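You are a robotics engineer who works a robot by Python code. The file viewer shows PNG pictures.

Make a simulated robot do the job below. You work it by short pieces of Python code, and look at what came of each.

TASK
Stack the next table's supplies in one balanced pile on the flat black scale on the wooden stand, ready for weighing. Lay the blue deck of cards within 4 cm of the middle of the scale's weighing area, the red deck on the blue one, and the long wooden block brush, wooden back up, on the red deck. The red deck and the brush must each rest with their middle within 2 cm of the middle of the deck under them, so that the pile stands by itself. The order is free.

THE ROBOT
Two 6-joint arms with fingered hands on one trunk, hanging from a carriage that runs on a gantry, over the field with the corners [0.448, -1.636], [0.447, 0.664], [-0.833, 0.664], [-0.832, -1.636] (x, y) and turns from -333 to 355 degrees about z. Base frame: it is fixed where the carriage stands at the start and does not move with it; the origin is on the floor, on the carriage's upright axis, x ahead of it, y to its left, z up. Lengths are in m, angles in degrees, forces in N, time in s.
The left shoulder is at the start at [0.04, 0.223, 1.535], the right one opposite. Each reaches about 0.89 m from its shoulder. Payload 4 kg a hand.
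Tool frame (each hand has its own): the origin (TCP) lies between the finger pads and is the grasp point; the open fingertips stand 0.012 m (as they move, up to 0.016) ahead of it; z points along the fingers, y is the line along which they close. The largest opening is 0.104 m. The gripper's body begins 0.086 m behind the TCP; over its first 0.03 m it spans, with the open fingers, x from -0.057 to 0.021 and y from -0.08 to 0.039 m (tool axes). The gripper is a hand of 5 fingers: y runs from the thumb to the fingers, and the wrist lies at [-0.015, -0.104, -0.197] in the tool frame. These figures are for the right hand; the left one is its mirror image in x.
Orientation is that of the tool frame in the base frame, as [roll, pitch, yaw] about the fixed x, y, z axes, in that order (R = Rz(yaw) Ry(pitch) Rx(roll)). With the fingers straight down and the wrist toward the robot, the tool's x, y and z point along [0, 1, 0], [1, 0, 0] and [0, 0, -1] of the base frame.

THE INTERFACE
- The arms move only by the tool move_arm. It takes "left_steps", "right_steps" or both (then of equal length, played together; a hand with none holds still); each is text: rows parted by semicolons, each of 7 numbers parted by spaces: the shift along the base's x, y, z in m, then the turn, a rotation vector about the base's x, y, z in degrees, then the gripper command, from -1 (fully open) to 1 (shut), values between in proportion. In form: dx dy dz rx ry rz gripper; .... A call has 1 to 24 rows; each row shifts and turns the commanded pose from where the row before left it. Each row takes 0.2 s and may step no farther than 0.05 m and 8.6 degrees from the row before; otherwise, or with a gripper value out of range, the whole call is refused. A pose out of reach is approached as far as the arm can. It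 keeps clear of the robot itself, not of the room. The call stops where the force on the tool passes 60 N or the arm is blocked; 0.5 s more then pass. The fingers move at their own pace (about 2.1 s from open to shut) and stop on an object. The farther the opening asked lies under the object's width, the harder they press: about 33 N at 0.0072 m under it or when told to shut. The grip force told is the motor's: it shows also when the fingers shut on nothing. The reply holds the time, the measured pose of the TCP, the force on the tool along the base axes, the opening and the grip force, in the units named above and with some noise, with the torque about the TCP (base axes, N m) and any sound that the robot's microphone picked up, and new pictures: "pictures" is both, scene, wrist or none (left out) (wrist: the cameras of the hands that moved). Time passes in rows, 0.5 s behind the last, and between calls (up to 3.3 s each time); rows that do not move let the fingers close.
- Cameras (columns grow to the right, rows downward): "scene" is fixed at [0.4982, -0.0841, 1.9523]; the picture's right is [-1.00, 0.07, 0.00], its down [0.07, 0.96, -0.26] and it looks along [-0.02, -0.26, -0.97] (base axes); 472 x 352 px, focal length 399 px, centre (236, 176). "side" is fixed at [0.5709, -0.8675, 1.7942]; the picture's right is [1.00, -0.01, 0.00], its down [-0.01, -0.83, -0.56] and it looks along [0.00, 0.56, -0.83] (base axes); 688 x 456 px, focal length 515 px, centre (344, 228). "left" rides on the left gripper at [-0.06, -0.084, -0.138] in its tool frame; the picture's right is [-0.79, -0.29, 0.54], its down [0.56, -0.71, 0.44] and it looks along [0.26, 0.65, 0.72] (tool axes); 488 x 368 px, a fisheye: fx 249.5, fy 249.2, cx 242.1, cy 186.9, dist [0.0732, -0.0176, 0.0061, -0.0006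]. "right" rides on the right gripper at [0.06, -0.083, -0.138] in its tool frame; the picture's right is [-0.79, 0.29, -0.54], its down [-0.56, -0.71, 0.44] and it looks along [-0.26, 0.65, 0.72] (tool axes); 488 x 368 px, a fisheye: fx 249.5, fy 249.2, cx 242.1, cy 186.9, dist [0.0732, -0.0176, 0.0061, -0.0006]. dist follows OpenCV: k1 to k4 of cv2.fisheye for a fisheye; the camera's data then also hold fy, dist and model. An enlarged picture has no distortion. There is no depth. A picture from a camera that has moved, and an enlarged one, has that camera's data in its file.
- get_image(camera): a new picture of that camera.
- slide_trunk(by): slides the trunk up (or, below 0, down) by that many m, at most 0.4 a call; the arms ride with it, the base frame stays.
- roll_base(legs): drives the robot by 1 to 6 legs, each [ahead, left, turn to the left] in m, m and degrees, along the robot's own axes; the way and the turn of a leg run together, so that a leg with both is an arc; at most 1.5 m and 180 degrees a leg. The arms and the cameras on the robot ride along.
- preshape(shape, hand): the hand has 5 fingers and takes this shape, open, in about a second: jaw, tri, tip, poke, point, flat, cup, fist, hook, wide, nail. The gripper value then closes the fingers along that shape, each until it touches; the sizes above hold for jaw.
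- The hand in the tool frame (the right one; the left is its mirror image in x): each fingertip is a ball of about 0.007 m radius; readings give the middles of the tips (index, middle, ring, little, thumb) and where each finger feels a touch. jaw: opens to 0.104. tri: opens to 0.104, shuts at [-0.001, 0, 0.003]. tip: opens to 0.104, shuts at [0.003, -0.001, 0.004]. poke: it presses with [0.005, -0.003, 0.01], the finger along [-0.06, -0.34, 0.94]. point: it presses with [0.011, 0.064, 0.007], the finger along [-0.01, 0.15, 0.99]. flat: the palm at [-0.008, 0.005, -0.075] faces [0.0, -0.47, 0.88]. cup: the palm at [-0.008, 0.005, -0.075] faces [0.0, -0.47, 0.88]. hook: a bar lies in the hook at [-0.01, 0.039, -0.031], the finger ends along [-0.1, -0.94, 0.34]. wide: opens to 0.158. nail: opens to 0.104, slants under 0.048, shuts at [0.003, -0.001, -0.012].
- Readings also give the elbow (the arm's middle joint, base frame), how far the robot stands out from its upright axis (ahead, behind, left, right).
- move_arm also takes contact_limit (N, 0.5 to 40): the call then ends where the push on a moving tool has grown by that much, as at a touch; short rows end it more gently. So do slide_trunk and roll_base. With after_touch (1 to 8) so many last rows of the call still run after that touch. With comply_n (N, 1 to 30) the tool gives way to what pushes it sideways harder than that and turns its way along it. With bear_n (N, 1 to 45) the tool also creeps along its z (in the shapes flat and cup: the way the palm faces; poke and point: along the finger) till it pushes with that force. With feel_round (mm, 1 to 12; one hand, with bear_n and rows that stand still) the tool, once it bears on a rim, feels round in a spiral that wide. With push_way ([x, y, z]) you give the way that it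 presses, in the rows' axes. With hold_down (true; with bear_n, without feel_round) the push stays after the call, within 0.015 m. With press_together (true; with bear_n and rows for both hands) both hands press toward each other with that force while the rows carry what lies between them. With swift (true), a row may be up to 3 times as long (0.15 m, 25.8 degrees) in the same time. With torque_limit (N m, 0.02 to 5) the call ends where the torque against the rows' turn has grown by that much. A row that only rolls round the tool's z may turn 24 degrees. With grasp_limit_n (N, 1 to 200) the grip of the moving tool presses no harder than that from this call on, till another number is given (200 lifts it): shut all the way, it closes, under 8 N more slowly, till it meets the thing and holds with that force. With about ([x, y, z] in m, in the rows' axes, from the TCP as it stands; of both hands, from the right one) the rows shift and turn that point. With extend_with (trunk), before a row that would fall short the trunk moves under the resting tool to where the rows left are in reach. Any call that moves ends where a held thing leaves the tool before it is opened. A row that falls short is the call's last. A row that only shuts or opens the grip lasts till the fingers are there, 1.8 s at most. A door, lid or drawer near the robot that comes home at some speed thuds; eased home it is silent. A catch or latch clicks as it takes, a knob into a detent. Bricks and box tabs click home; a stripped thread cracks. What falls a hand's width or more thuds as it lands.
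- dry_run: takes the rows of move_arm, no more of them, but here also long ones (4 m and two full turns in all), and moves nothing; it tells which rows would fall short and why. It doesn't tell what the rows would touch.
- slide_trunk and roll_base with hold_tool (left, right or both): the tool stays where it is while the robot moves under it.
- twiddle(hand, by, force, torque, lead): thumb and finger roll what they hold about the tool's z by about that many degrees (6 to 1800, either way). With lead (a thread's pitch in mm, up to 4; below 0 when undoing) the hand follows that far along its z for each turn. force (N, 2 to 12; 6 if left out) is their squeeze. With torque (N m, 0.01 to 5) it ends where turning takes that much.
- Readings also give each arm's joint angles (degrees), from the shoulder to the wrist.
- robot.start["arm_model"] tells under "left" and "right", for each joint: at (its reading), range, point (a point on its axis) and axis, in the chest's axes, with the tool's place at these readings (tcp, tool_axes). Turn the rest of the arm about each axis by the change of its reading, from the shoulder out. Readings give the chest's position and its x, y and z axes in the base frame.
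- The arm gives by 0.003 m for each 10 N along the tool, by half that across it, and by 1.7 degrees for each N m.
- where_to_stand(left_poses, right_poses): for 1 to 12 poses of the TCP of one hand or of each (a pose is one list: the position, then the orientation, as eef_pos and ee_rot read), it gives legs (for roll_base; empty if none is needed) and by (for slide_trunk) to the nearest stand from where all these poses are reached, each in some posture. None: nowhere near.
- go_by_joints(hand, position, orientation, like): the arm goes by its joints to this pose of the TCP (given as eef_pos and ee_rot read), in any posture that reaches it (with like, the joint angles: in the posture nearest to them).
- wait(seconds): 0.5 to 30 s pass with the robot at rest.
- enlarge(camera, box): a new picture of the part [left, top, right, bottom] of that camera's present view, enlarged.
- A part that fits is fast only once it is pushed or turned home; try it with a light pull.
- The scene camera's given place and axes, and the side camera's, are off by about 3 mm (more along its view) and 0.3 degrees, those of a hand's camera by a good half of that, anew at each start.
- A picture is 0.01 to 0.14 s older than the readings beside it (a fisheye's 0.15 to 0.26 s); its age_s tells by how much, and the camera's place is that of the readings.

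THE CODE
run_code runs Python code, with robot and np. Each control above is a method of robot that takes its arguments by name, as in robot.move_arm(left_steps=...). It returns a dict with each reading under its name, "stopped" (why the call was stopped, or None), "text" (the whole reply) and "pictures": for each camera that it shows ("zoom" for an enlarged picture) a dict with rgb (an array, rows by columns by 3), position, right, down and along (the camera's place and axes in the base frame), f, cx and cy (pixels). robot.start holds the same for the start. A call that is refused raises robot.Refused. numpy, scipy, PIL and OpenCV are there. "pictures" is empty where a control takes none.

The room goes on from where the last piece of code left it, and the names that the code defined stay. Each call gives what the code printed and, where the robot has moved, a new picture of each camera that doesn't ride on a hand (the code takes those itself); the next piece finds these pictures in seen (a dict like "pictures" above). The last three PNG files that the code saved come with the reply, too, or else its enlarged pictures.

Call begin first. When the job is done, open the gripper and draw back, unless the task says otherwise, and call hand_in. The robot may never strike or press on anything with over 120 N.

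Request:
begin()

```text
The code runs in /workdir/runs/start0.
t: 0.0
left_eef_pos: [0.6186, -0.0582, 0.9819]
left_ee_rot: [-180.0, 0.0, 90.0]
left_force: [-0.3, -0.2, -0.3]
left_wrist_torque: [0.0, 0.02, 0.01]
left_gripper_width: 0.1036
left_gripper_force: 0.1
left_shape: jaw
left_fingertips: [[-0.0111, 0.0577, 0.003], [0.01, 0.0596, 0.0037], [0.0314, 0.0582, -0.0007], [0.0553, 0.0553, -0.0177], [0.0001, -0.0589, 0.0012]]
left_joint angles: [36.4, -20.2, 0.0, 37.9, 148.8, 41.7, -155.8]
left_elbow: [0.2582, 0.105, 1.293]
right_eef_pos: [0.3094, -0.3259, 1.1079]
right_ee_rot: [-179.9, 0.0, 89.9]
right_force: [-0.6, -0.5, 0.1]
right_wrist_torque: [0.0, -0.01, 0.02]
right_gripper_width: 0.1037
right_gripper_force: 0.0
right_shape: jaw
right_fingertips: [[0.0109, 0.058, 0.0038], [-0.01, 0.0585, 0.0042], [-0.0305, 0.059, -0.0001], [-0.0551, 0.0556, -0.0175], [0.001, -0.0586, 0.0015]]
right_joint angles: [-34.2, 26.8, 0.0, 138.4, 9.2, -65.5, 21.8]
right_elbow: [-0.1123, -0.3798, 1.2667]
trunk travel left (down, up): [-0.708, 0.092]
robot x, y, heading: [0.0006, 0.0003, -0.0]
stands out: [0.696, 0.178, 0.294, 0.45]
chest position: [-0.0005, -0.0014, 1.5355]
chest axes: [[1.0, 0.0, 0.0], [0.0, 1.0, 0.0], [0.0, 0.0, 1.0]]
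at 0 s; pictures: scene, side
```

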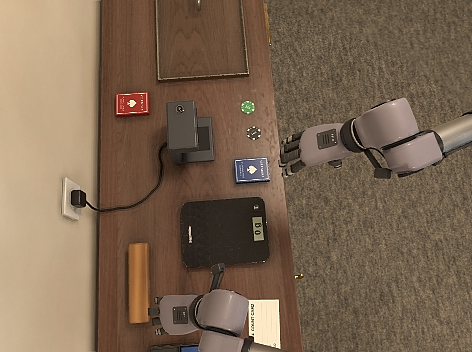

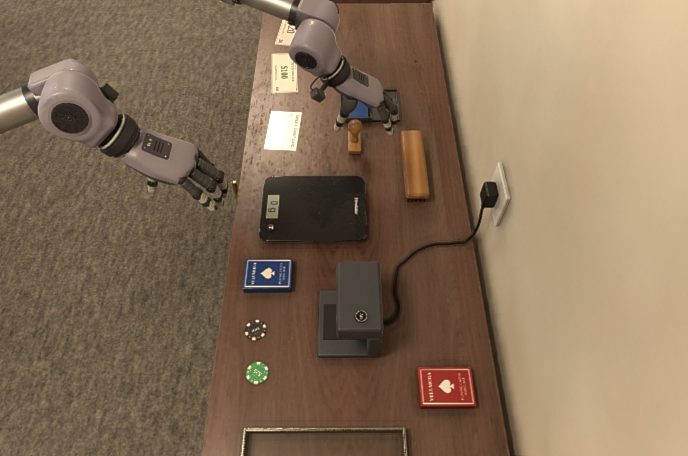

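```python
from PIL import Image
import json
print({k:(v if k!='pictures' else list(v.keys())) for k,v in robot.start.items() if k!='text'})
def save(p,name,scale=1):
    im=Image.fromarray(p['rgb'] if isinstance(p,dict) else p)
    if scale!=1: im=im.resize((int(im.width*scale),int(im.height*scale)),Image.LANCZOS)
    im.save(name)
z1=robot.enlarge(camera='scene',box=[90,70,310,290])['pictures']['zoom']
print({k:v for k,v in z1.items() if k!='rgb'}, z1['rgb'].shape)
save(z1,'z1.png')
z2=robot.enlarge(camera='side',box=[220,90,520,430])['pictures']['zoom']
save(z2,'z2.png')
print({k:v for k,v in z2.items() if k!='rgb'}, z2['rgb'].shape)
```

```text
{'stopped': None, 't': 0.0, 'left_eef_pos': [0.6186, -0.0582, 0.9819], 'left_ee_rot': [-180.0, 0.0, 90.0], 'left_force': [-0.3, -0.2, -0.3], 'left_wrist_torque': [0.0, 0.02, 0.01], 'left_gripper_width': 0.1036, 'left_gripper_force': 0.1, 'left_shape': 'jaw', 'left_fingertips': [[-0.0111, 0.0577, 0.003], [0.01, 0.0596, 0.0037], [0.0314, 0.0582, -0.0007], [0.0553, 0.0553, -0.0177], [0.0001, -0.0589, 0.0012]], 'left_joint angles': [36.4, -20.2, 0.0, 37.9, 148.8, 41.7, -155.8], 'left_elbow': [0.2582, 0.105, 1.293], 'right_eef_pos': [0.3094, -0.3259, 1.1079], 'right_ee_rot': [-179.9, 0.0, 89.9], 'right_force': [-0.6, -0.5, 0.1], 'right_wrist_torque': [0.0, -0.01, 0.02], 'right_gripper_width': 0.1037, 'right_gripper_force': 0.0, 'right_shape': 'jaw', 'right_fingertips': [[0.0109, 0.058, 0.0038], [-0.01, 0.0585, 0.0042], [-0.0305, 0.059, -0.0001], [-0.0551, 0.0556, -0.0175], [0.001, -0.0586, 0.0015]], 'right_joint angles': [-34.2, 26.8, 0.0, 138.4, 9.2, -65.5, 21.8], 'right_elbow': [-0.1123, -0.3798, 1.2667], 'trunk travel left (down, up)': [-0.708, 0.092], 'robot x, y, heading': [0.0006, 0.0003, -0.0], 'stands out': [0.696, 0.178, 0.294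, 0.45], 'chest position': [-0.0005, -0.0014, 1.5355], 'chest axes': [[1.0, 0.0, 0.0], [0.0, 1.0, 0.0], [0.0, 0.0, 1.0]], 'pictures': ['scene', 'right', 'left', 'side'], 'arm_model': {'left': {'at': [36.44, -20.19, 0.0, 37.89, 148.76, 41.69, -155.85], 'range': [[-66.0, 170.0], [-23.0, 147.0], [0.0, 0.0], [2.0, 144.0], [-164.0, 164.0], [-115.0, 115.0], [-172.0, 172.0]], 'point': [[0.04, 0.1524, 0.0], [0.04, 0.223, 0.0], [0.0976, 0.1874, -0.0779], [0.2562, 0.1042, -0.2418], [0.3397, 0.0709, -0.2929], [0.5154, -0.0434, -0.3568], [0.5485, -0.0434, -0.4008]], 'axis': [[0.0, -1.0, 0.0], [0.8045, 0.0, 0.594], [0.0, 0.0, 0.0], [-0.205, -0.9386, 0.2776], [-0.934, 0.2723, 0.2311], [0.3269, 0.9124, 0.2462], [-0.6019, 0.0002, 0.7986]], 'slides': [False, False, False, False, False, False, False], 'tcp': [0.6199, -0.0584, -0.5541], 'tool_axes': [[0.0002, 1.0, -0.0001], [1.0, -0.0002, 0.0001], [0.0001, -0.0001, -1.0]]}, 'right': {'at': [-34.24, 26.85, 0.0, 138.4, 9.19, -65.54, 21.76], 'range': [[-66.0, 170.0], [-23.0, 147.0], [0.0, 0.0], [2.0, 144.0], [-164.0, 164.0], [-115.0, 115.0], [-172.0, 172.0]], 'point': [[0.04, -0.1523, 0.0], [0.04, -0.223, 0.0], [-0.0118, -0.2696, -0.0761], [-0.1077, -0.3784, -0.2708], [-0.0078, -0.3541, -0.2808], [0.2049, -0.3413, -0.2294], [0.238, -0.3413, -0.2734]], 'axis': [[0.0, -1.0, 0.0], [-0.8267, 0.0, 0.5627], [0.0, 0.0, 0.0], [0.2541, -0.8922, 0.3733], [0.9243, 0.3377, 0.178], [0.2963, -0.9286, 0.2232], [0.6017, 0.0001, -0.7987]], 'slides': [False, False, False, False, False, False, False], 'tcp': [0.3093, -0.3263, -0.4267], 'tool_axes': [[-0.0002, 1.0, -0.0001], [1.0, 0.0002, -0.0001], [-0.0001, -0.0001, -1.0]]}}}
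{'position': array([ 0.4982, -0.0841,  1.9523]), 'right': array([-0.9972,  0.0745,  0.    ]), 'down': array([ 0.072 ,  0.9633, -0.2586]), 'along': array([-0.0193, -0.2579, -0.966 ]), 'f': 638.7, 'cx': 293.6, 'cy': 169.6, 'age_s': 0.043} (352, 472, 3)
{'position': array([ 0.5709, -0.8675,  1.7942]), 'right': array([ 1.    , -0.0077,  0.    ]), 'down': array([-0.0064, -0.8304, -0.5571]), 'along': array([ 0.0043,  0.5571, -0.8304]), 'f': 690.8, 'cx': 309.1, 'cy': 185.1, 'age_s': 0.047} (456, 688, 3)
at 0 s; pictures: z1.png, z2.png
```

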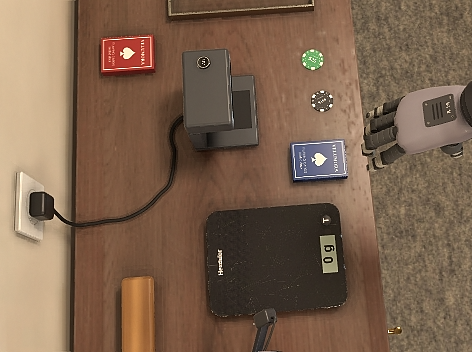

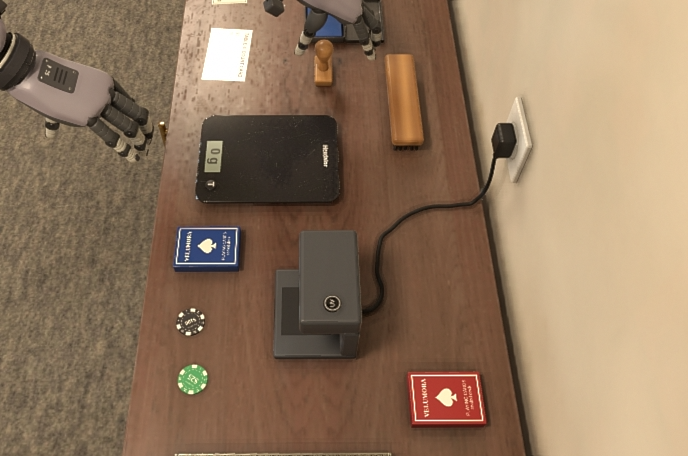

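```python
Z={}
def zoom(name,cam,box):
    p=robot.enlarge(camera=cam,box=box)['pictures']['zoom']; Z[name]=p; return p
def ray(p,u,v):
    d=np.array(p['right'])*(u-p['cx'])/p['f']+np.array(p['down'])*(v-p['cy'])/p.get('fy',p['f'])+np.array(p['along'])
    return np.array(p['position']),d/np.linalg.norm(d)
def onz(p,u,v,z):
    o,d=ray(p,u,v); return o+d*(z-o[2])/d[2]
def tri(*obs):
    A=np.zeros((3,3));b=np.zeros(3);rs=[]
    for p,u,v in obs:
        o,d=ray(p,u,v);M=np.eye(3)-np.outer(d,d);A+=M;b+=M@o;rs.append((o,M))
    x=np.linalg.solve(A,b)
    return x,[float(np.linalg.norm(M@(x-o))) for o,M in rs]
def proj(p,X):
    d=np.array(X)-np.array(p['position']); z=d@np.array(p['along'])
    return np.array([p['cx']+p['f']*(d@np.array(p['right']))/z,p['cy']+p.get('fy',p['f'])*(d@np.array(p['down']))/z])
def side_by_side(ps,name):
    ims=[p['rgb'] if isinstance(p,dict) else p for p in ps]
    h=max(i.shape[0] for i in ims)
    ims=[np.pad(i,((0,h-i.shape[0]),(0,0),(0,0))) for i in ims]
    Image.fromarray(np.hstack(ims)).save(name)
zoom('bs','scene',[212,140,292,200]); zoom('bd','side',[212,238,326,314])
zoom('rs','scene',[92,74,172,134]); zoom('rd','side',[390,350,504,426])
zoom('ss','scene',[160,184,290,282]); zoom('sd','side',[240,160,390,260])
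side_by_side([Z['bd'],Z['bs']],'a.png');side_by_side([Z['rd'],Z['rs']],'b.png');side_by_side([Z['sd'],Z['ss']],'c.png')
for k in Z: print(k,Z[k]['rgb'].shape,Z[k]['f'],Z[k]['cx'],Z[k]['cy'])
```

```text
bs (352, 472, 3) 2341.9 142.1 211.2
bd (456, 688, 3) 3090.3 794.0 -60.0
rs (352, 472, 3) 2341.9 846.1 598.4
rd (456, 688, 3) 3090.3 -274.0 -732.0
ss (352, 472, 3) 1433.8 275.5 -28.7
sd (456, 688, 3) 2348.6 476.2 310.1
at 0 s; pictures: a.png, b.png, c.png
```

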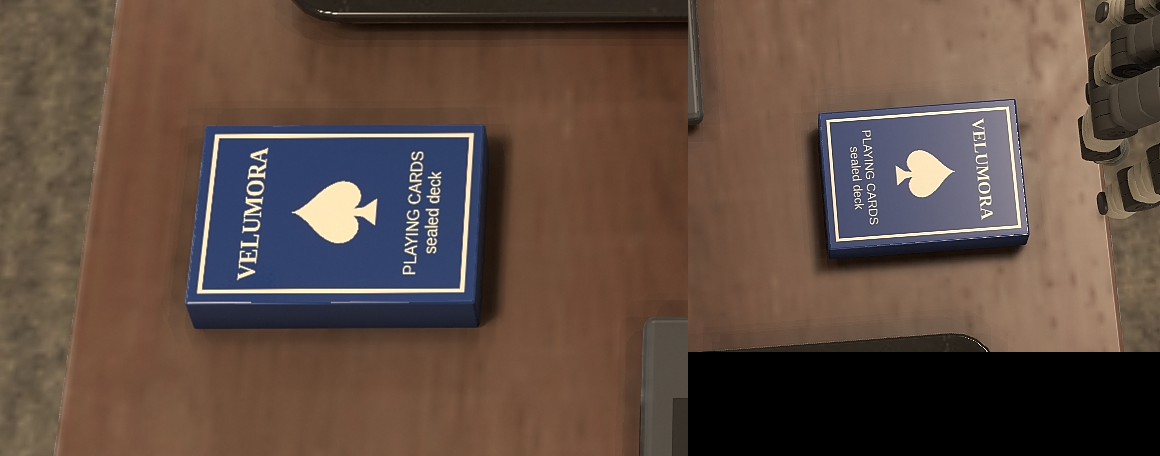

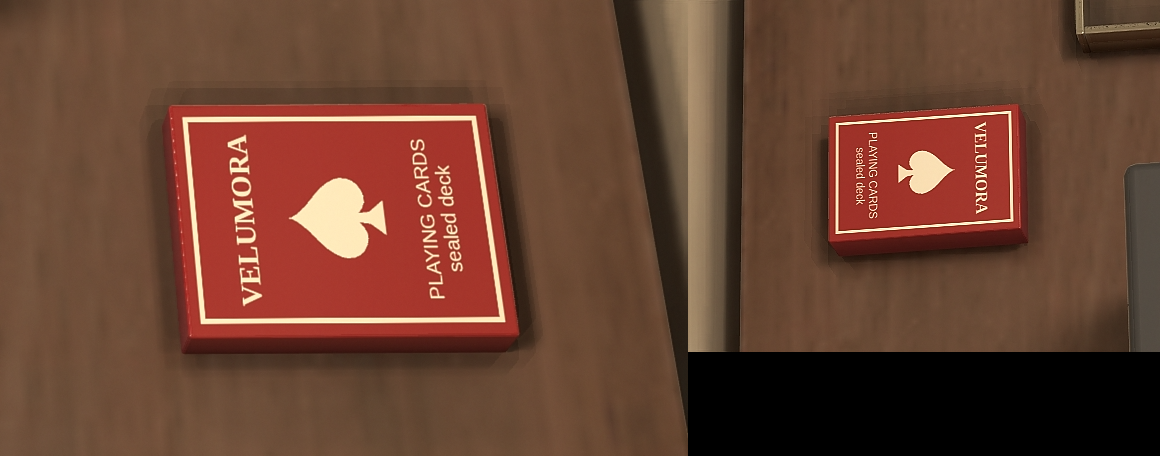

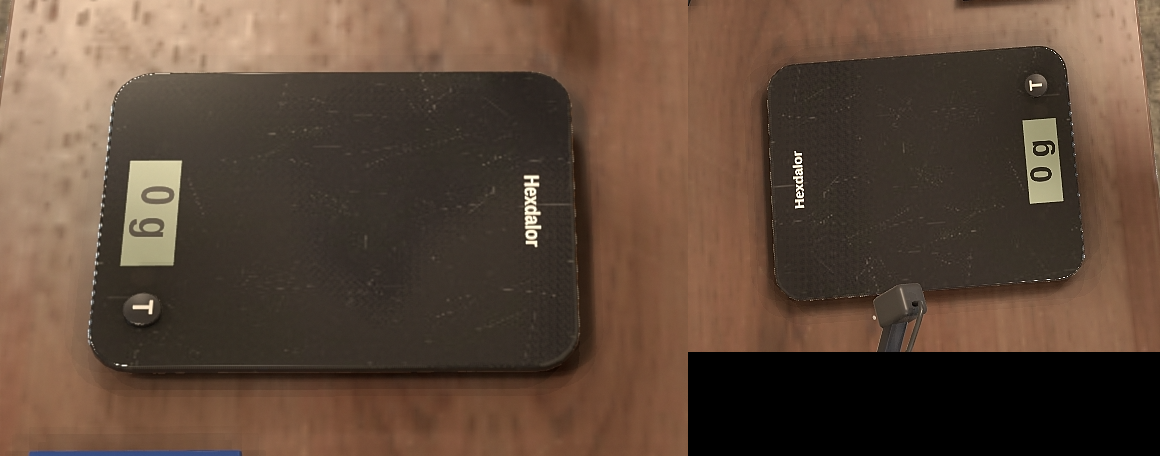

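```python
np.set_printoptions(precision=4,suppress=True)
def T(a,b,pa,pb):
    x,e=tri((Z[a],*pa),(Z[b],pb[0]-688,pb[1])); print(x,np.round(e,4)); return x
print('blue')
B=np.array([T('bd','bs',(205,126),(1028,235)),T('bd','bs',(486,125),(829,250)),T('bd','bs',(479,304),(818,113)),T('bd','bs',(186,302),(1015,99))]);print(B.mean(0))
print('red')
Rd=np.array([T('rd','rs',(170,105),(1021,228)),T('rd','rs',(485,103),(829,241)),T('rd','rs',(519,334),(829,116)),T('rd','rs',(189,336),(1018,103))]);print(Rd.mean(0))
print('scale display')
T('sd','ss',(130,160),(1063,201));T('sd','ss',(182,160),(1030,204));T('sd','ss',(175,265),(1023,121));T('sd','ss',(121,265),(1056,118));T('sd','ss',(142,308),(1036,85))
T('sd','ss',(532,175),(799,208));T('sd','ss',(532,247),(798,151))
print('bottom corners')
print(onz(Z['bd'],192,328,0.77),onz(Z['bd'],479,327,0.77))
zoom('brs','scene',[85,232,205,332]); zoom('brd','side',[340,110,480,215])
side_by_side([Z['brd'],Z['brs']],'a.png')
for c in ['left','right']:
    p=robot.get_image(camera=c)['pictures'][c]; save(p,c+'.png',2)
    print({k:v for k,v in p.items() if k!='rgb'})
```

```text
blue
[ 0.3834 -0.3455  0.9078] [0.004 0.004]
[ 0.4759 -0.3452  0.9069] [0.0033 0.0033]
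[ 0.4764 -0.4115  0.9066] [0.003 0.003]
[ 0.3835 -0.4111  0.9085] [0.0036 0.0036]
[ 0.4298 -0.3783  0.9074]
red
[ 0.7071 -0.567   0.9049] [0.0036 0.0036]
[ 0.7997 -0.567   0.9047] [0.0036 0.0036]
[ 0.7998 -0.6333  0.9046] [0.0037 0.0037]
[ 0.7069 -0.6333  0.9053] [0.004 0.004]
[ 0.7534 -0.6002  0.9049]
scale display
[ 0.4152 -0.1864  0.9089] [0.0033 0.0033]
[ 0.4395 -0.1861  0.9082] [0.003 0.003]
[ 0.4397 -0.2466  0.9079] [0.0026 0.0026]
[ 0.4152 -0.247   0.9086] [0.0029 0.0029]
[ 0.4273 -0.2722  0.9106] [0.0033 0.0033]
[ 0.6057 -0.1956  0.9077] [0.0033 0.0033]
[ 0.6048 -0.2369  0.9071] [0.0032 0.0032]
bottom corners
[ 0.3533 -0.3507  0.77  ] [ 0.4589 -0.3511  0.77  ]
{'position': array([ 0.5379, -0.1191,  1.1201]), 'right': array([-0.2896, -0.7878, -0.5436]), 'down': array([-0.7061,  0.5592, -0.4345]), 'along': array([ 0.6463,  0.258 , -0.7182]), 'f': 249.5, 'cx': 242.1, 'cy': 186.9, 'fy': 249.2, 'dist': array([ 0.0732, -0.0176,  0.0061, -0.0006]), 'model': 'fisheye', 'age_s': 0.215}
{'position': array([ 0.2257, -0.266 ,  1.2468]), 'right': array([ 0.2882, -0.7885,  0.5432]), 'down': array([-0.7048, -0.5587, -0.4371]), 'along': array([ 0.6482, -0.2569, -0.7169]), 'f': 249.5, 'cx': 242.1, 'cy': 186.9, 'fy': 249.2, 'dist': array([ 0.0732, -0.0176,  0.0061, -0.0006]), 'model': 'fisheye', 'age_s': 0.178}
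at 0 s; pictures: a.png, left.png, right.png
```

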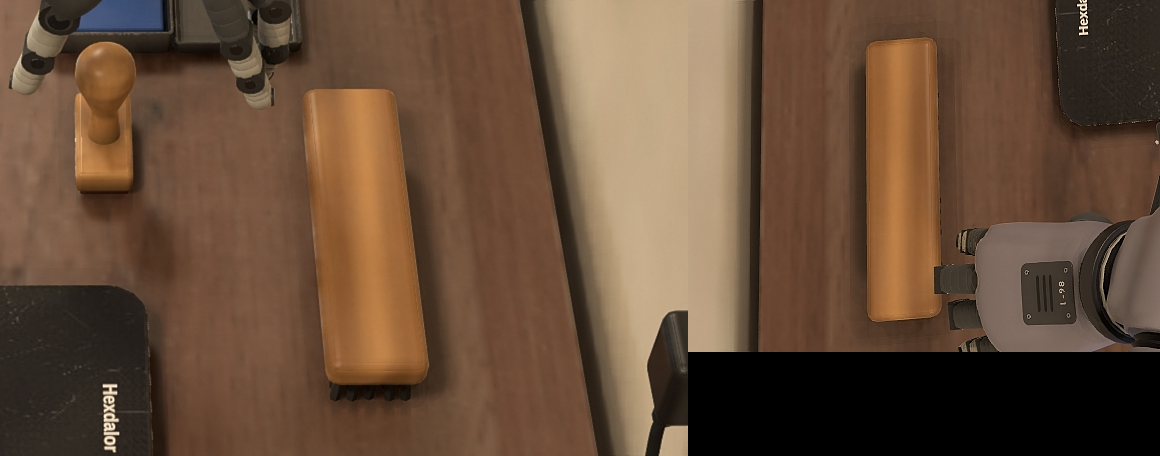

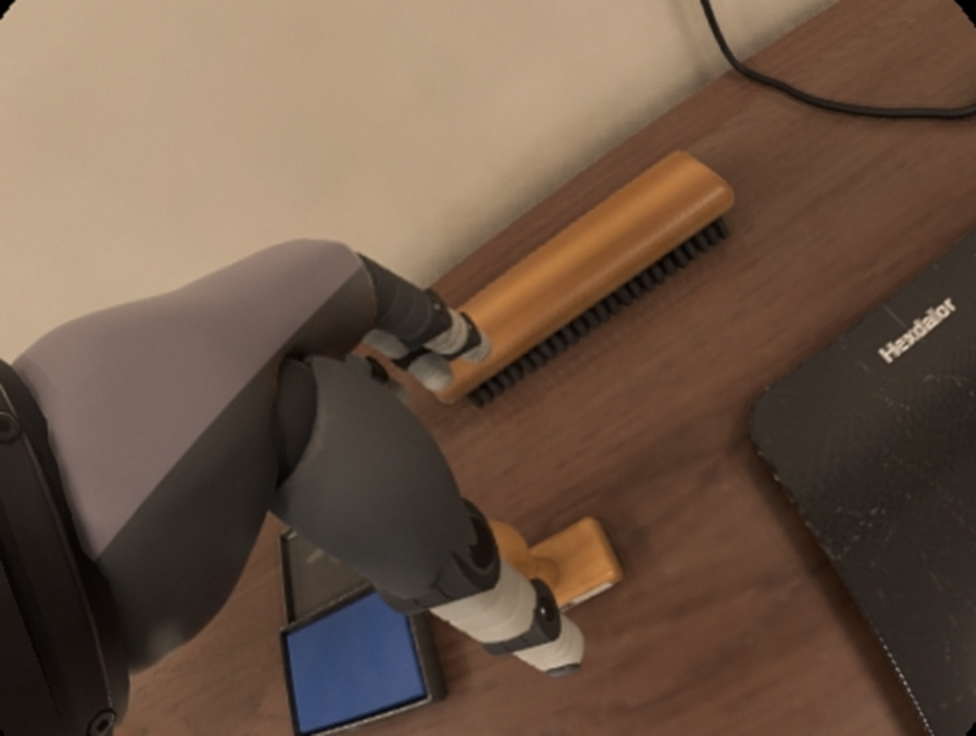

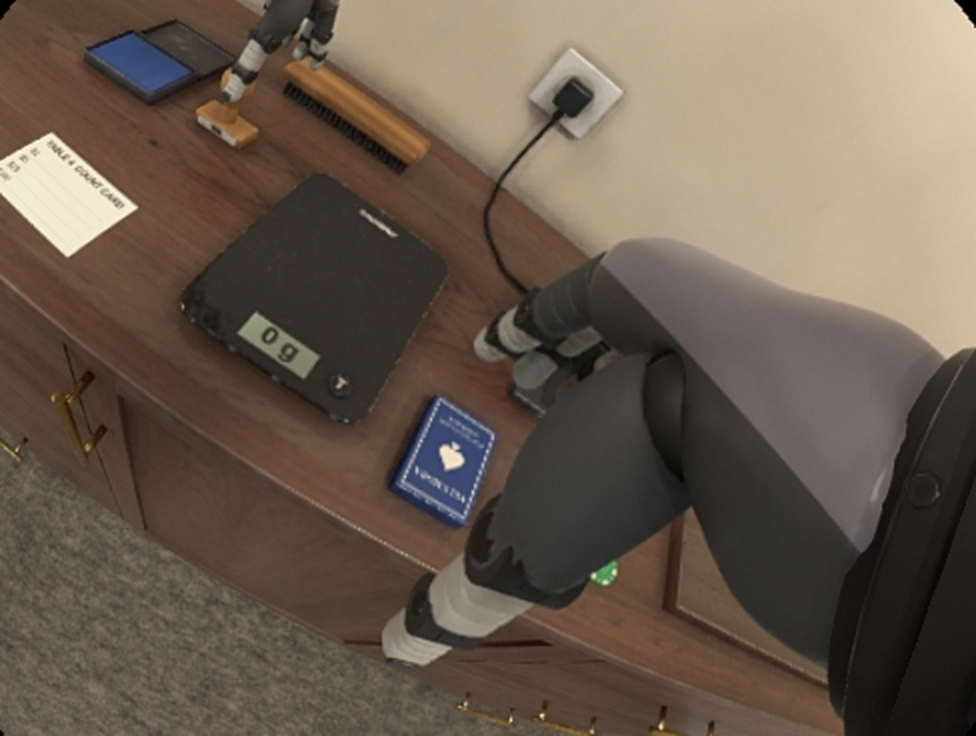

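```python
def ony(p,u,v,y):
    o,d=ray(p,u,v); return o+d*(y-o[1])/d[1]
print('deck bottom',ony(Z['bd'],192,328,-0.4113),ony(Z['bd'],479,327,-0.4113),ony(Z['bd'],186,302,-0.4113),ony(Z['bd'],479,304,-0.4113))
print('brush')
T('brd','brs',(308,91),(938,315));T('brd','brs',(393,91),(870,319));T('brd','brs',(426,374),(868,43));T('brd','brs',(328,374),(935,40))
print('scale corners side')
for uv in [(112,73),(570,72),(582,366),(85,366)]: print(onz(Z['sd'],*uv,0.908))
print('scale corners scene')
for uv in [(767,66),(1064,43),(1087,277),(776,301)]: print(onz(Z['ss'],uv[0]-688,uv[1],0.908))
zoom('ls','scene',[130,85,250,185]); zoom('ld','side',[280,250,450,370])
side_by_side([Z['ld'],Z['ls']],'a.png')
S0=robot.start['pictures']
print('table back edge', onz(S0['side'],512,455,0.888),onz(S0['side'],434,5,0.888), onz(S0['scene'],100,200,0.888))
print('table front edge', onz(S0['side'],201,455,0.888),onz(S0['side'],262,20,0.888))
```

```text
deck bottom [ 0.3788 -0.4113  0.8902] [ 0.472  -0.4113  0.8895] [ 0.3799 -0.4113  0.9085] [ 0.4733 -0.4113  0.9057]
brush
[ 0.7143 -0.0094  0.9213] [0.002 0.002]
[ 0.7604 -0.0104  0.9222] [0.0025 0.0025]
[ 0.7604 -0.1999  0.9202] [0.0034 0.0034]
[ 0.7123 -0.1986  0.9189] [0.0032 0.0032]
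scale corners side
[ 0.399  -0.1324  0.908 ]
[ 0.6223 -0.1335  0.908 ]
[ 0.6226 -0.3034  0.908 ]
[ 0.4003 -0.3017  0.908 ]
scale corners scene
[ 0.6279 -0.3013  0.908 ]
[ 0.4069 -0.3023  0.908 ]
[ 0.4063 -0.1312  0.908 ]
[ 0.6282 -0.1311  0.908 ]
table back edge [ 0.8469 -0.7086  0.888 ] [0.8505 0.5401 0.888 ] [ 0.8503 -0.3285  0.888 ]
table front edge [ 0.3383 -0.7047  0.888 ] [0.3429 0.4701 0.888 ]
at 0 s; pictures: a.png
```

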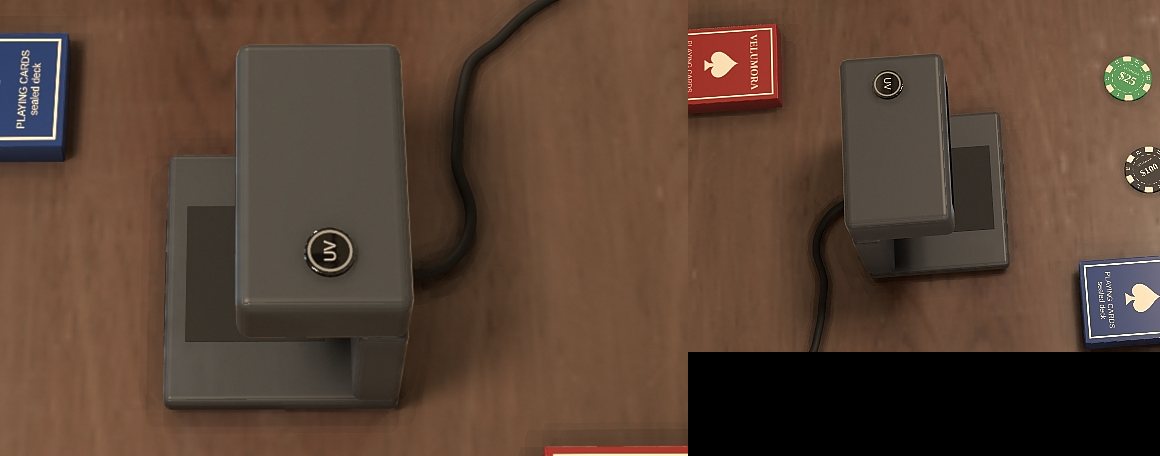

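```python
print('lamp top')
T('ld','ls',(239,47),(947,216));T('ld','ls',(397,46),(847,224));T('ld','ls',(410,301),(841,61));T('ld','ls',(238,301),(939,56));T('ld','ls',(329,250),(887,84))
print('lamp base')
T('ld','ls',(172,157),(1007,264));T('ld','ls',(166,402),(999,115))
print('stamp', onz(Z['brd'],105,190,0.888), onz(Z['brd'],105,65,0.95))
print('chips', onz(S0['scene'],254,133,0.89), onz(S0['scene'],248,107,0.89))
print('tray', onz(S0['scene'],158,80,0.9), onz(S0['scene'],249,75,0.9))
print('plug', tri((S0['scene'],78,198),(S0['side'],489,193)))
from scipy.spatial.transform import Rotation as Rot
for h in ['left','right']:
    m=robot.start['arm_model'][h]
    print(h,m)
```

```text
lamp top
[ 0.567  -0.4172  1.0166] [0.0042 0.0042]
[ 0.6385 -0.4167  1.0155] [0.0032 0.0032]
[ 0.6386 -0.5415  1.0163] [0.0035 0.0035]
[ 0.5667 -0.5407  1.0158] [0.0044 0.0044]
[ 0.6052 -0.5194  1.0197] [0.0039 0.0039]
lamp base
[ 0.5315 -0.415   0.9018] [0.0039 0.0039]
[ 0.5307 -0.5422  0.8987] [0.0037 0.0037]
stamp [ 0.6029 -0.05    0.888 ] [ 0.6024 -0.0185  0.95  ]
chips [ 0.4166 -0.4898  0.89  ] [ 0.427  -0.5709  0.89  ]
tray [ 0.6824 -0.671   0.9   ] [ 0.4164 -0.6674  0.9   ]
plug (array([ 0.8409, -0.2979,  1.0571]), [0.0035266019473742896, 0.0035266019473742683])
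left {'at': [36.44, -20.19, 0.0, 37.89, 148.76, 41.69, -155.85], 'range': [[-66.0, 170.0], [-23.0, 147.0], [0.0, 0.0], [2.0, 144.0], [-164.0, 164.0], [-115.0, 115.0], [-172.0, 172.0]], 'point': [[0.04, 0.1524, 0.0], [0.04, 0.223, 0.0], [0.0976, 0.1874, -0.0779], [0.2562, 0.1042, -0.2418], [0.3397, 0.0709, -0.2929], [0.5154, -0.0434, -0.3568], [0.5485, -0.0434, -0.4008]], 'axis': [[0.0, -1.0, 0.0], [0.8045, 0.0, 0.594], [0.0, 0.0, 0.0], [-0.205, -0.9386, 0.2776], [-0.934, 0.2723, 0.2311], [0.3269, 0.9124, 0.2462], [-0.6019, 0.0002, 0.7986]], 'slides': [False, False, False, False, False, False, False], 'tcp': [0.6199, -0.0584, -0.5541], 'tool_axes': [[0.0002, 1.0, -0.0001], [1.0, -0.0002, 0.0001], [0.0001, -0.0001, -1.0]]}
right {'at': [-34.24, 26.85, 0.0, 138.4, 9.19, -65.54, 21.76], 'range': [[-66.0, 170.0], [-23.0, 147.0], [0.0, 0.0], [2.0, 144.0], [-164.0, 164.0], [-115.0, 115.0], [-172.0, 172.0]], 'point': [[0.04, -0.1523, 0.0], [0.04, -0.223, 0.0], [-0.0118, -0.2696, -0.0761], [-0.1077, -0.3784, -0.2708], [-0.0078, -0.3541, -0.2808], [0.2049, -0.3413, -0.2294], [0.238, -0.3413, -0.2734]], 'axis': [[0.0, -1.0, 0.0], [-0.8267, 0.0, 0.5627], [0.0, 0.0, 0.0], [0.2541, -0.8922, 0.3733], [0.9243, 0.3377, 0.178], [0.2963, -0.9286, 0.2232], [0.6017, 0.0001, -0.7987]], 'slides': [False, False, False, False, False, False, False], 'tcp': [0.3093, -0.3263, -0.4267], 'tool_axes': [[-0.0002, 1.0, -0.0001], [1.0, 0.0002, -0.0001], [-0.0001, -0.0001, -1.0]]}
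at 0 s; pictures: none, as the robot has not moved
```

```python
from scipy.optimize import least_squares
AM=robot.start['arm_model']
def fk(h,q):
    m=AM[h]; R=np.eye(3); t=np.zeros(3); pts=[]
    for i in range(7):
        a=np.array(m['axis'][i]); p=np.array(m['point'][i])
        pts.append(R@p+t)
        if np.linalg.norm(a)<0.5: continue
        Ri=Rot.from_rotvec(a/np.linalg.norm(a)*np.radians(q[i]-m['at'][i])).as_matrix()
        t=R@(p-Ri@p)+t; R=R@Ri
    return R@np.array(m['tcp'])+t, R@np.array(m['tool_axes']).T, np.array(pts)
def ik(h,pos,rpy,chest,q0):
    Rg=Rot.from_euler('xyz',rpy,degrees=True).as_matrix(); idx=[0,1,3,4,5,6]
    rg=np.array(AM[h]['range'])[idx]
    def f(x):
        q=np.zeros(7);q[idx]=x;p,R,_=fk(h,q)
        return np.r_[p+chest-pos,0.3*Rot.from_matrix(R@Rg.T).as_rotvec()]
    s=least_squares(f,np.clip(np.array(q0)[idx],rg[:,0]+.01,rg[:,1]-.01),bounds=(rg[:,0],rg[:,1]),x_scale=50)
    q=np.zeros(7);q[idx]=s.x
    return np.round(q,1),round(float(np.linalg.norm(s.fun)),4),fk(h,q)[2][3]+chest
qR=robot.start['right_joint angles'];qL=robot.start['left_joint angles']
poses={'blue':([0.43,-0.378,0.906],[180,0,180]),'red':([0.753,-0.6,0.906],[180,0,180]),'redup':([0.753,-0.6,1.08],[180,0,180]),'place':([0.527,-0.217,0.93],[180,0,90]),'brush':([0.737,-0.105,0.92],[180,0,90])}
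for ch in [(0,0,1.535),(0.1,0,1.535),(0.15,-0.2,1.535),(0.2,-0.3,1.535),(0.2,-0.1,1.535),(0.1,-0.3,1.45)]:
    print(ch)
    for k,(p,r) in poses.items():
        print('  R',k,*ik('right',np.array(p),r,np.array(ch),qR))
    for k in ['place','brush']:
        p,r=poses[k];print('  L',k,*ik('left',np.array(p),r,np.array(ch),qL))
print(robot.where_to_stand(right_poses=[p+r for p,r in poses.values()])['text'])
```

```text
(0, 0, 1.535)
  R blue [  23.    21.8    0.    47.9   56.5  -85.6 -111.7] 0.0 [ 0.1927 -0.3508  1.2528]
  R red [  51.3   25.     0.    18.8   45.8  -65.9 -122.9] 0.2543 [ 0.3024 -0.3684  1.3639]
  R redup [  63.3   27.9    0.    18.7   42.3  -80.1 -118.3] 0.1984 [ 0.3252 -0.384   1.4253]
  R place [  8.3  -6.6   0.   73.   -8.3 -44.4   2.8] 0.0 [ 0.1196 -0.1833  1.2012]
  R brush [ 48.5 -11.8   0.    2.9 -45.2 -15.5  46.2] 0.0729 [ 0.3124 -0.1528  1.3346]
  L place [  38.6  -23.     0.    16.   151.4   22.4 -150.5] 0.0979 [0.2612 0.0885 1.3063]
  L brush [  48.2  -18.6    0.    16.1  143.2   26.3 -143.2] 0.1193 [0.3032 0.1131 1.3402]
(0.1, 0, 1.535)
  R blue [  -0.8   28.4    0.    76.9   66.1  -83.9 -102.5] 0.0 [ 0.1659 -0.3864  1.2318]
  R red [  47.7   28.     0.    19.3   48.6  -71.2 -125.7] 0.1934 [ 0.3851 -0.3847  1.3532]
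  R redup [  60.5   31.6    0.    19.3   44.7  -87.6 -120.8] 0.1349 [ 0.4099 -0.4035  1.4173]
  R place [ -8.5  -8.4   0.   91.7  -8.2 -46.2  -0.3] 0.0 [ 0.1198 -0.1726  1.1939]
  R brush [ 40.2 -13.3   0.   12.1 -41.6 -20.3  40.6] 0.0 [ 0.3794 -0.1436  1.299 ]
  L place [  18.5  -23.     0.    36.3  161.2   21.6 -167.3] 0.1261 [0.269  0.0885 1.2442]
  L brush [  43.9  -21.6    0.    17.2  136.3   29.3 -137.9] 0.0503 [0.3836 0.096  1.3256]
(0.15, -0.2, 1.535)
  R blue [-13.1   1.7   0.   99.   38.7 -86.6 -92.3] 0.0 [ 0.1416 -0.433   1.1932]
  R red [  46.9   17.2    0.    18.9   46.7  -72.8 -118.5] 0.0901 [ 0.4507 -0.5246  1.3324]
  R redup [  60.1   20.2    0.    19.    44.3  -91.4 -111.4] 0.0227 [ 0.4851 -0.5417  1.4003]
  R place [-10.5 -23.    0.   82.4 -13.1 -36.   -4.7] 0.084 [ 0.1622 -0.2886  1.2181]
  R brush [ 37.5 -23.    0.    2.  -95.  -19.   94.6] 0.0415 [ 0.4069 -0.2886  1.3022]
  L place [ -13.   -23.     0.    86.2  152.7   36.2 -172. ] 0.0367 [ 0.1483 -0.1115  1.2196]
  L brush [  22.6   -7.2    0.    52.5  164.    38.5 -169.4] 0.0171 [ 0.3491 -0.02    1.2314]
(0.2, -0.3, 1.535)
  R blue [-20.5 -17.    0.  102.3  21.  -85.2 -98.1] 0.0 [ 0.1531 -0.4224  1.2162]
  R red [  45.2   10.9    0.    18.6   45.4  -72.8 -114.9] 0.034 [ 0.5009 -0.5882  1.3182]
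  R redup [  36.2   15.1    0.    64.2   50.2 -102.8  -88.5] 0.0 [ 0.4605 -0.6125  1.2846]
  R place [-13.7 -23.    0.   78.9   7.5 -30.  -21.4] 0.1626 [ 0.1947 -0.3886  1.2201]
  R brush [  33.4  -23.     0.     2.  -130.9  -13.1  129.7] 0.0994 [ 0.4397 -0.3886  1.2873]
  L place [ -24.6  -13.8    0.   100.6  161.1   37.5 -172. ] 0.0438 [ 0.1282 -0.1594  1.2187]
  L brush [  10.6   -1.3    0.    70.   164.    42.9 -169.3] 0.056 [ 0.3328 -0.0847  1.2024]
(0.2, -0.1, 1.535)
  R blue [-21.6  20.7   0.  101.9  57.2 -79.2 -92.9] 0.0 [ 0.1497 -0.4446  1.2246]
  R red [  43.9   25.4    0.    19.6   50.8  -76.6 -124.9] 0.0949 [ 0.4774 -0.4707  1.3322]
  R redup [  57.4   29.5    0.    19.7   47.5  -95.7 -118.6] 0.0286 [ 0.5087 -0.4925  1.3994]
  R place [-23.4 -23.    0.   99.  -14.7 -38.3  -8. ] 0.0229 [ 0.142  -0.1886  1.2323]
  R brush [ 19.6 -23.    0.   37.8 -50.4 -27.9  39.8] 0.025 [ 0.3748 -0.1886  1.2468]
  L place [ -12.7  -23.     0.    73.3  157.8   23.7 -172. ] 0.1027 [ 0.2001 -0.0115  1.2193]
  L brush [  14.9  -16.9    0.    60.6  155.3   40.3 -167.2] 0.0 [0.354  0.0228 1.2247]
(0.1, -0.3, 1.45)
  R blue [  -6.3  -18.3    0.   105.9   19.1 -100.   -88.6] 0.0 [ 0.1343 -0.4151  1.122 ]
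  R red [  55.3    9.9    0.    18.1   41.8  -76.4 -108.5] 0.0619 [ 0.4359 -0.5824  1.2821]
  R redup [  69.2   11.5    0.    18.3   40.3  -93.7 -100.2] 0.0098 [ 0.466  -0.5916  1.3587]
  R place [  3.6 -23.    0.   80.8  -2.  -52.1  -7.8] 0.1706 [ 0.1901 -0.3886  1.1358]
  R brush [  42.6  -23.     0.     2.  -118.3  -10.1  119.2] 0.121 [ 0.3767 -0.3886  1.2374]
  L place [  -8.9  -13.2    0.   104.4  164.    58.1 -172. ] 0.0573 [ 0.118  -0.1553  1.1143]
  L brush [  27.5   -1.8    0.    61.4  164.    51.7 -170.9] 0.0613 [ 0.3257 -0.0881  1.1589]
legs: None
by: None
at 0 s; pictures: scene, side
```

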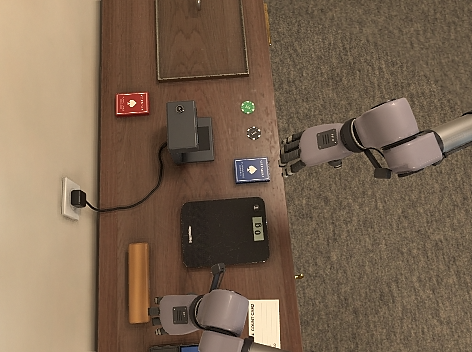

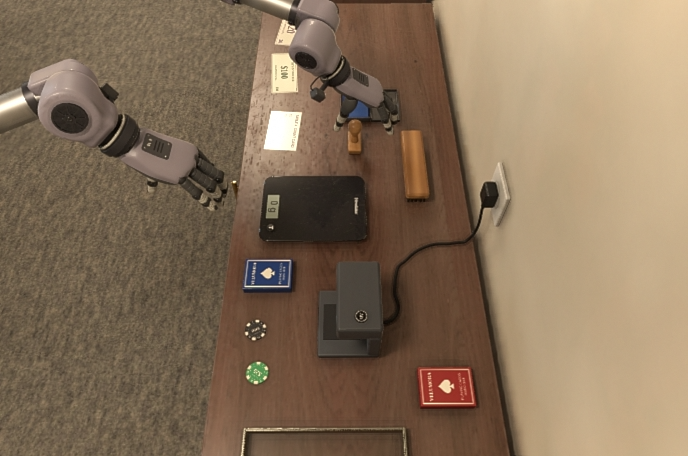

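```python
zoom('brl','left',[200,55,400,215]); save(Z['brl'],'a.png',2)
print({k:v for k,v in Z['brl'].items() if k!='rgb'})
print(robot.dry_run(left_steps='0 0 0.12 0 0 0 -1; -0.1 0.1 0.03 0 0 0 -1; -0.15 0.25 0 0 0 0 -1')['text'])
print(ik('left',np.array([0.62,-0.058,1.1]),[180,0,90],np.array([0,0,1.535]),qL))
print(ik('left',np.array([0.33,0.33,1.15]),[180,0,90],np.array([0,0,1.535]),[-34,27,0,138,-9,-65,-21]))
```

```text
{'position': array([ 0.5379, -0.1191,  1.1201]), 'right': array([-0.2896, -0.7878, -0.5436]), 'down': array([-0.7061,  0.5592, -0.4345]), 'along': array([ 0.6463,  0.258 , -0.7182]), 'f': 507.3, 'cx': 93.0, 'cy': 376.7, 'age_s': 0.215}
left hand would fall short: row 1, 2, 3 (row 1: the arm would meet the robot's body; short by 0.117 m and 0.0 degrees; another posture of the arm reaches the last pose; with extend_with the robot looks for a place from which the rows are in reach)
left fingertips at the last pose, as now bent (base frame): [[0.428, 0.281, 1.128], [0.429, 0.302, 1.127], [0.429, 0.323, 1.131], [0.425, 0.347, 1.149], [0.311, 0.292, 1.129]]
(array([  30.8,  -23. ,    0. ,   67. ,  155.6,   63.1, -170.6]), 0.0118, array([0.2281, 0.0885, 1.2784]))
(array([-30. ,  34.5,   0. , 142.4,  13.5, -72.2,  28.1]), 0.0, array([-0.0753,  0.4178,  1.2741]))
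at 0 s; pictures: scene, side, a.png
```

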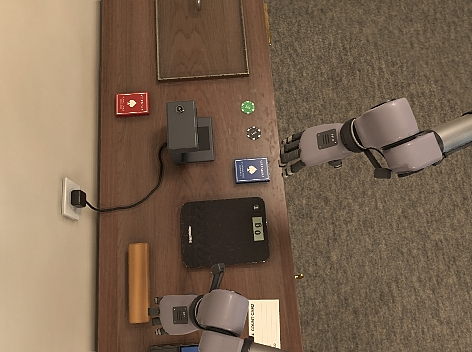

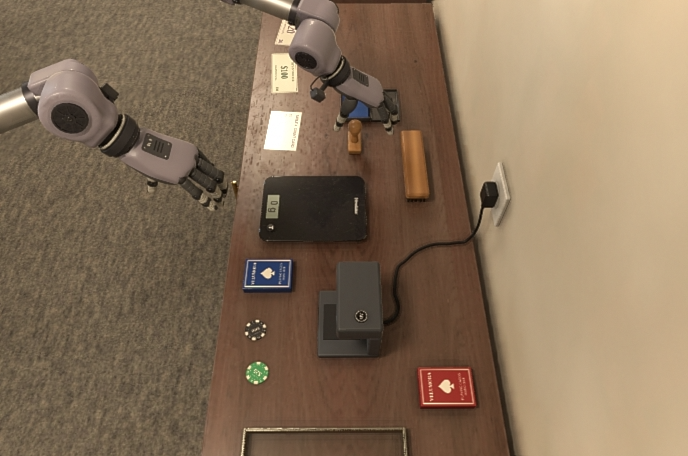

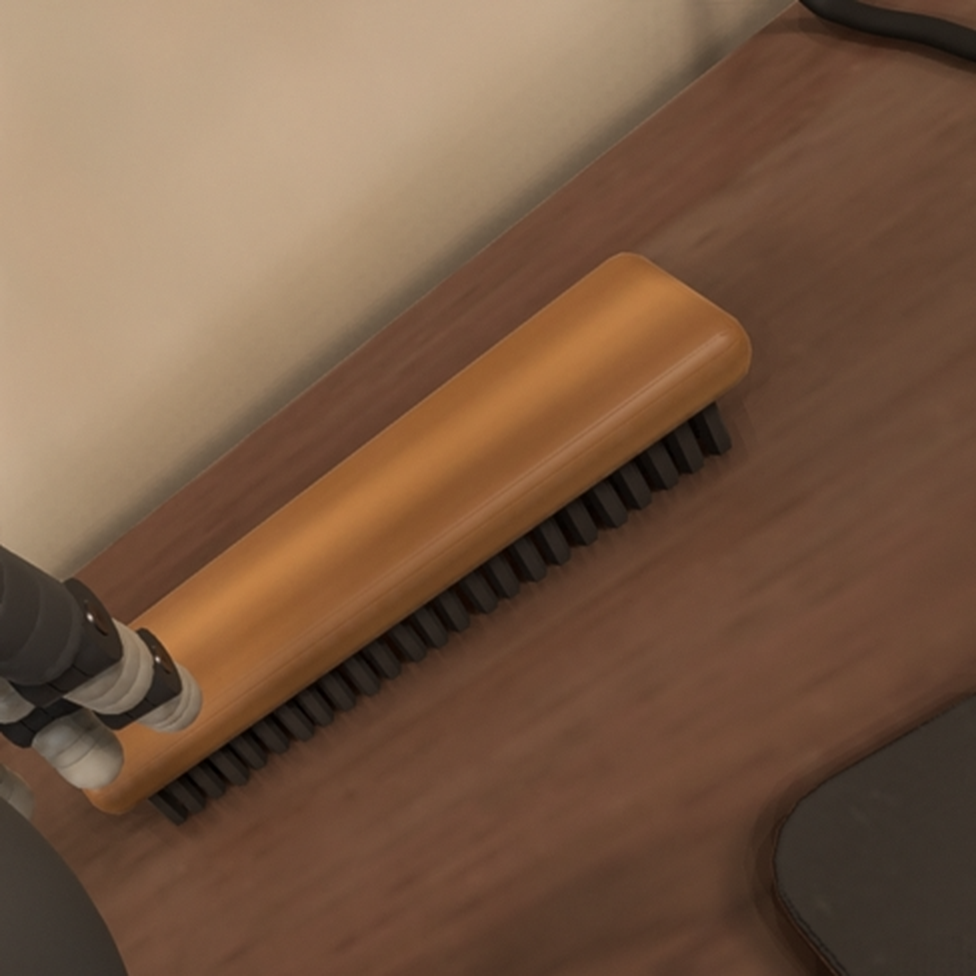

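```python
for s in ['0 0.05 0.05 0 0 0 -1; 0 0.1 0.08 0 0 0 -1; 0 0.2 0.02 0 0 0 -1; -0.1 0.05 0 0 0 0 -1',
          '0.01 0.03 0.05 0 0 0 -1; 0 0.1 0.08 0 0 0 -1',
          '0 0.1 0.0 0 0 0 -1; 0 0.1 0.08 0 0 0 -1']:
    print(robot.dry_run(left_steps=s)['text']);print()
for p in [(0.62,0.0,1.03),(0.62,0.1,1.11),(0.62,0.3,1.13),(0.52,0.35,1.13),(0.4,0.4,1.15)]:
    print(p,ik('left',np.array(p),[180,0,90],np.array([0,0,1.535]),qL))
```

```text
left hand would fall short: row 1, 2, 3, 4 (row 1: the arm would meet the robot's body; short by 0.062 m and 0.0 degrees; another posture of the arm reaches the last pose; with extend_with the robot looks for a place from which the rows are in reach)
left fingertips at the last pose, as now bent (base frame): [[0.578, 0.331, 1.128], [0.579, 0.352, 1.127], [0.579, 0.373, 1.131], [0.575, 0.397, 1.149], [0.461, 0.342, 1.129]]

left hand would fall short: row 1, 2 (row 1: the arm would meet the robot's body; short by 0.046 m and 0.0 degrees; the last pose is in reach with the trunk moved by -0.6 m; with extend_with the robot looks for a place from which the rows are in reach)
left fingertips at the last pose, as now bent (base frame): [[0.688, 0.061, 1.108], [0.689, 0.082, 1.107], [0.689, 0.103, 1.111], [0.685, 0.127, 1.129], [0.571, 0.072, 1.109]]

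left hand would fall short: row 2 (row 2: joint 4, 6 at its end (1 is at the shoulder); short by 0.127 m and 1.0 degrees; the last pose is in reach with the trunk moved by 0.05 m; with extend_with the robot looks for a place from which the rows are in reach)
left fingertips at the last pose, as now bent (base frame): [[0.678, 0.131, 1.058], [0.679, 0.152, 1.057], [0.679, 0.173, 1.061], [0.675, 0.197, 1.079], [0.561, 0.142, 1.059]]

(0.62, 0.0, 1.03) (array([  27.2,  -16.6,    0. ,   63.1,  159.8,   54.6, -170.9]), 0.0, array([0.2176, 0.1244, 1.2556]))
(0.62, 0.1, 1.11) (array([  26.2,  -10.2,    0. ,   81.1,  164. ,   70.7, -172. ]), 0.0385, array([0.2168, 0.1623, 1.2445]))
(0.62, 0.3, 1.13) (array([  25.5,    4.5,    0. ,   86.4,  164. ,   73.9, -172. ]), 0.1152, array([0.2152, 0.2498, 1.2385]))
(0.52, 0.35, 1.13) (array([   9.1,    9.4,    0. ,  108.7,  164. ,   79.9, -172. ]), 0.1422, array([0.1234, 0.2789, 1.2045]))
(0.4, 0.4, 1.15) (array([-59. , 132.5,   0. , 121.8, 164. ,  36.2, -34.4]), 0.036, array([0.2548, 0.4768, 1.6287]))
at 0 s; pictures: scene, side
```

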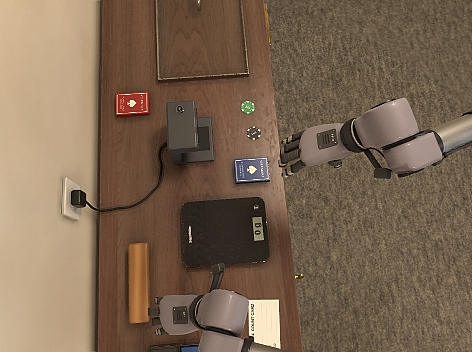

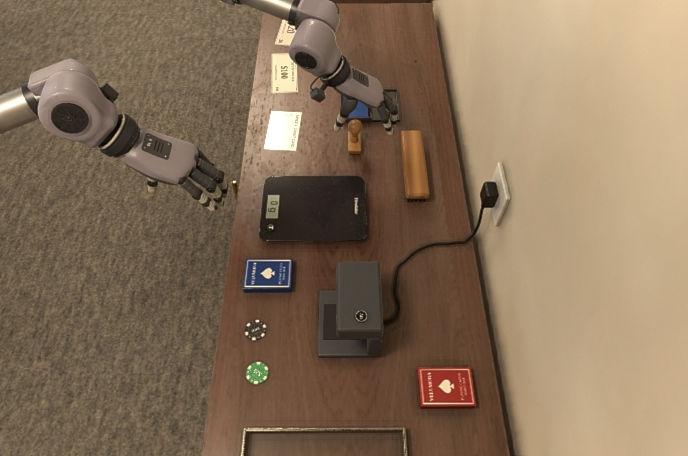

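```python
def show(r,h='right'):
    keys=['t','stopped',h+'_eef_pos',h+'_ee_rot',h+'_force',h+'_wrist_torque',h+'_gripper_width',h+'_gripper_force',h+'_joint angles','robot x, y, heading','chest position']
    print({k:r.get(k) for k in keys})
r=robot.slide_trunk(by=0.08); show(r,'left')
r=robot.roll_base(legs=[[-0.3,0,0]]); print(r['text'])
```

```text
{'t': 1.0, 'stopped': 'the arm was blocked (trunk on the other arm, left, 1.46 m up); the commanded pose is now the measured one', 'left_eef_pos': [0.621, -0.0574, 0.9984], 'left_ee_rot': [179.8, -0.1, 90.1], 'left_force': [0.3, 0.4, 0.4], 'left_wrist_torque': [-0.01, -0.01, 0.02], 'left_gripper_width': 0.1034, 'left_gripper_force': 0.0, 'left_joint angles': [36.3, -20.2, 0.0, 38.6, 148.8, 42.0, -156.0], 'robot x, y, heading': [0.0006, 0.0003, -0.0], 'chest position': [0.0001, -0.0002, 1.5496]}
t: 3.3
left_eef_pos: [0.3182, -0.0571, 0.9977]
left_ee_rot: [179.9, -0.1, 90.0]
left_force: [0.8, 1.0, -0.8]
left_wrist_torque: [0.01, -0.02, 0.0]
left_gripper_width: 0.1034
left_gripper_force: 0.1
left_shape: jaw
left_fingertips: [[-0.0111, 0.0577, 0.003], [0.01, 0.0596, 0.0037], [0.0314, 0.0582, -0.0007], [0.0553, 0.0553, -0.0177], [0.0001, -0.0589, 0.0012]]
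left_joint angles: [36.3, -20.2, 0.0, 38.3, 148.7, 41.9, -155.9]
left_elbow: [-0.0479, 0.104, 1.3078]
right_eef_pos: [0.0075, -0.3265, 1.1236]
right_ee_rot: [-179.9, 0.0, 89.8]
right_force: [-0.8, 0.7, 0.3]
right_wrist_torque: [-0.01, 0.0, -0.02]
right_gripper_width: 0.1037
right_gripper_force: 0.0
right_shape: jaw
right_fingertips: [[0.0109, 0.058, 0.0038], [-0.01, 0.0585, 0.0042], [-0.0305, 0.059, -0.0001], [-0.0551, 0.0556, -0.0175], [0.001, -0.0586, 0.0015]]
right_joint angles: [-34.3, 27.1, 0.0, 138.6, 9.2, -65.6, 22.0]
right_elbow: [-0.409, -0.3792, 1.2819]
the left upper arm leant on something, up to 27 N
trunk travel left (down, up): [-0.723, 0.077]
robot x, y, heading: [-0.3013, 0.0021, -0.2]
stands out: [0.696, 0.178, 0.294, 0.451]
chest position: [-0.302, 0.0002, 1.5497]
chest axes: [[1.0, -0.0014, -0.0002], [0.0014, 1.0, 0.0], [0.0002, 0.0, 1.0]]
hardest press of base, trunk or arm so far: 46 N
stops so far: 1
at 3 s; hardest press of base, trunk or arm so far: 46 N; pictures: scene, side
```

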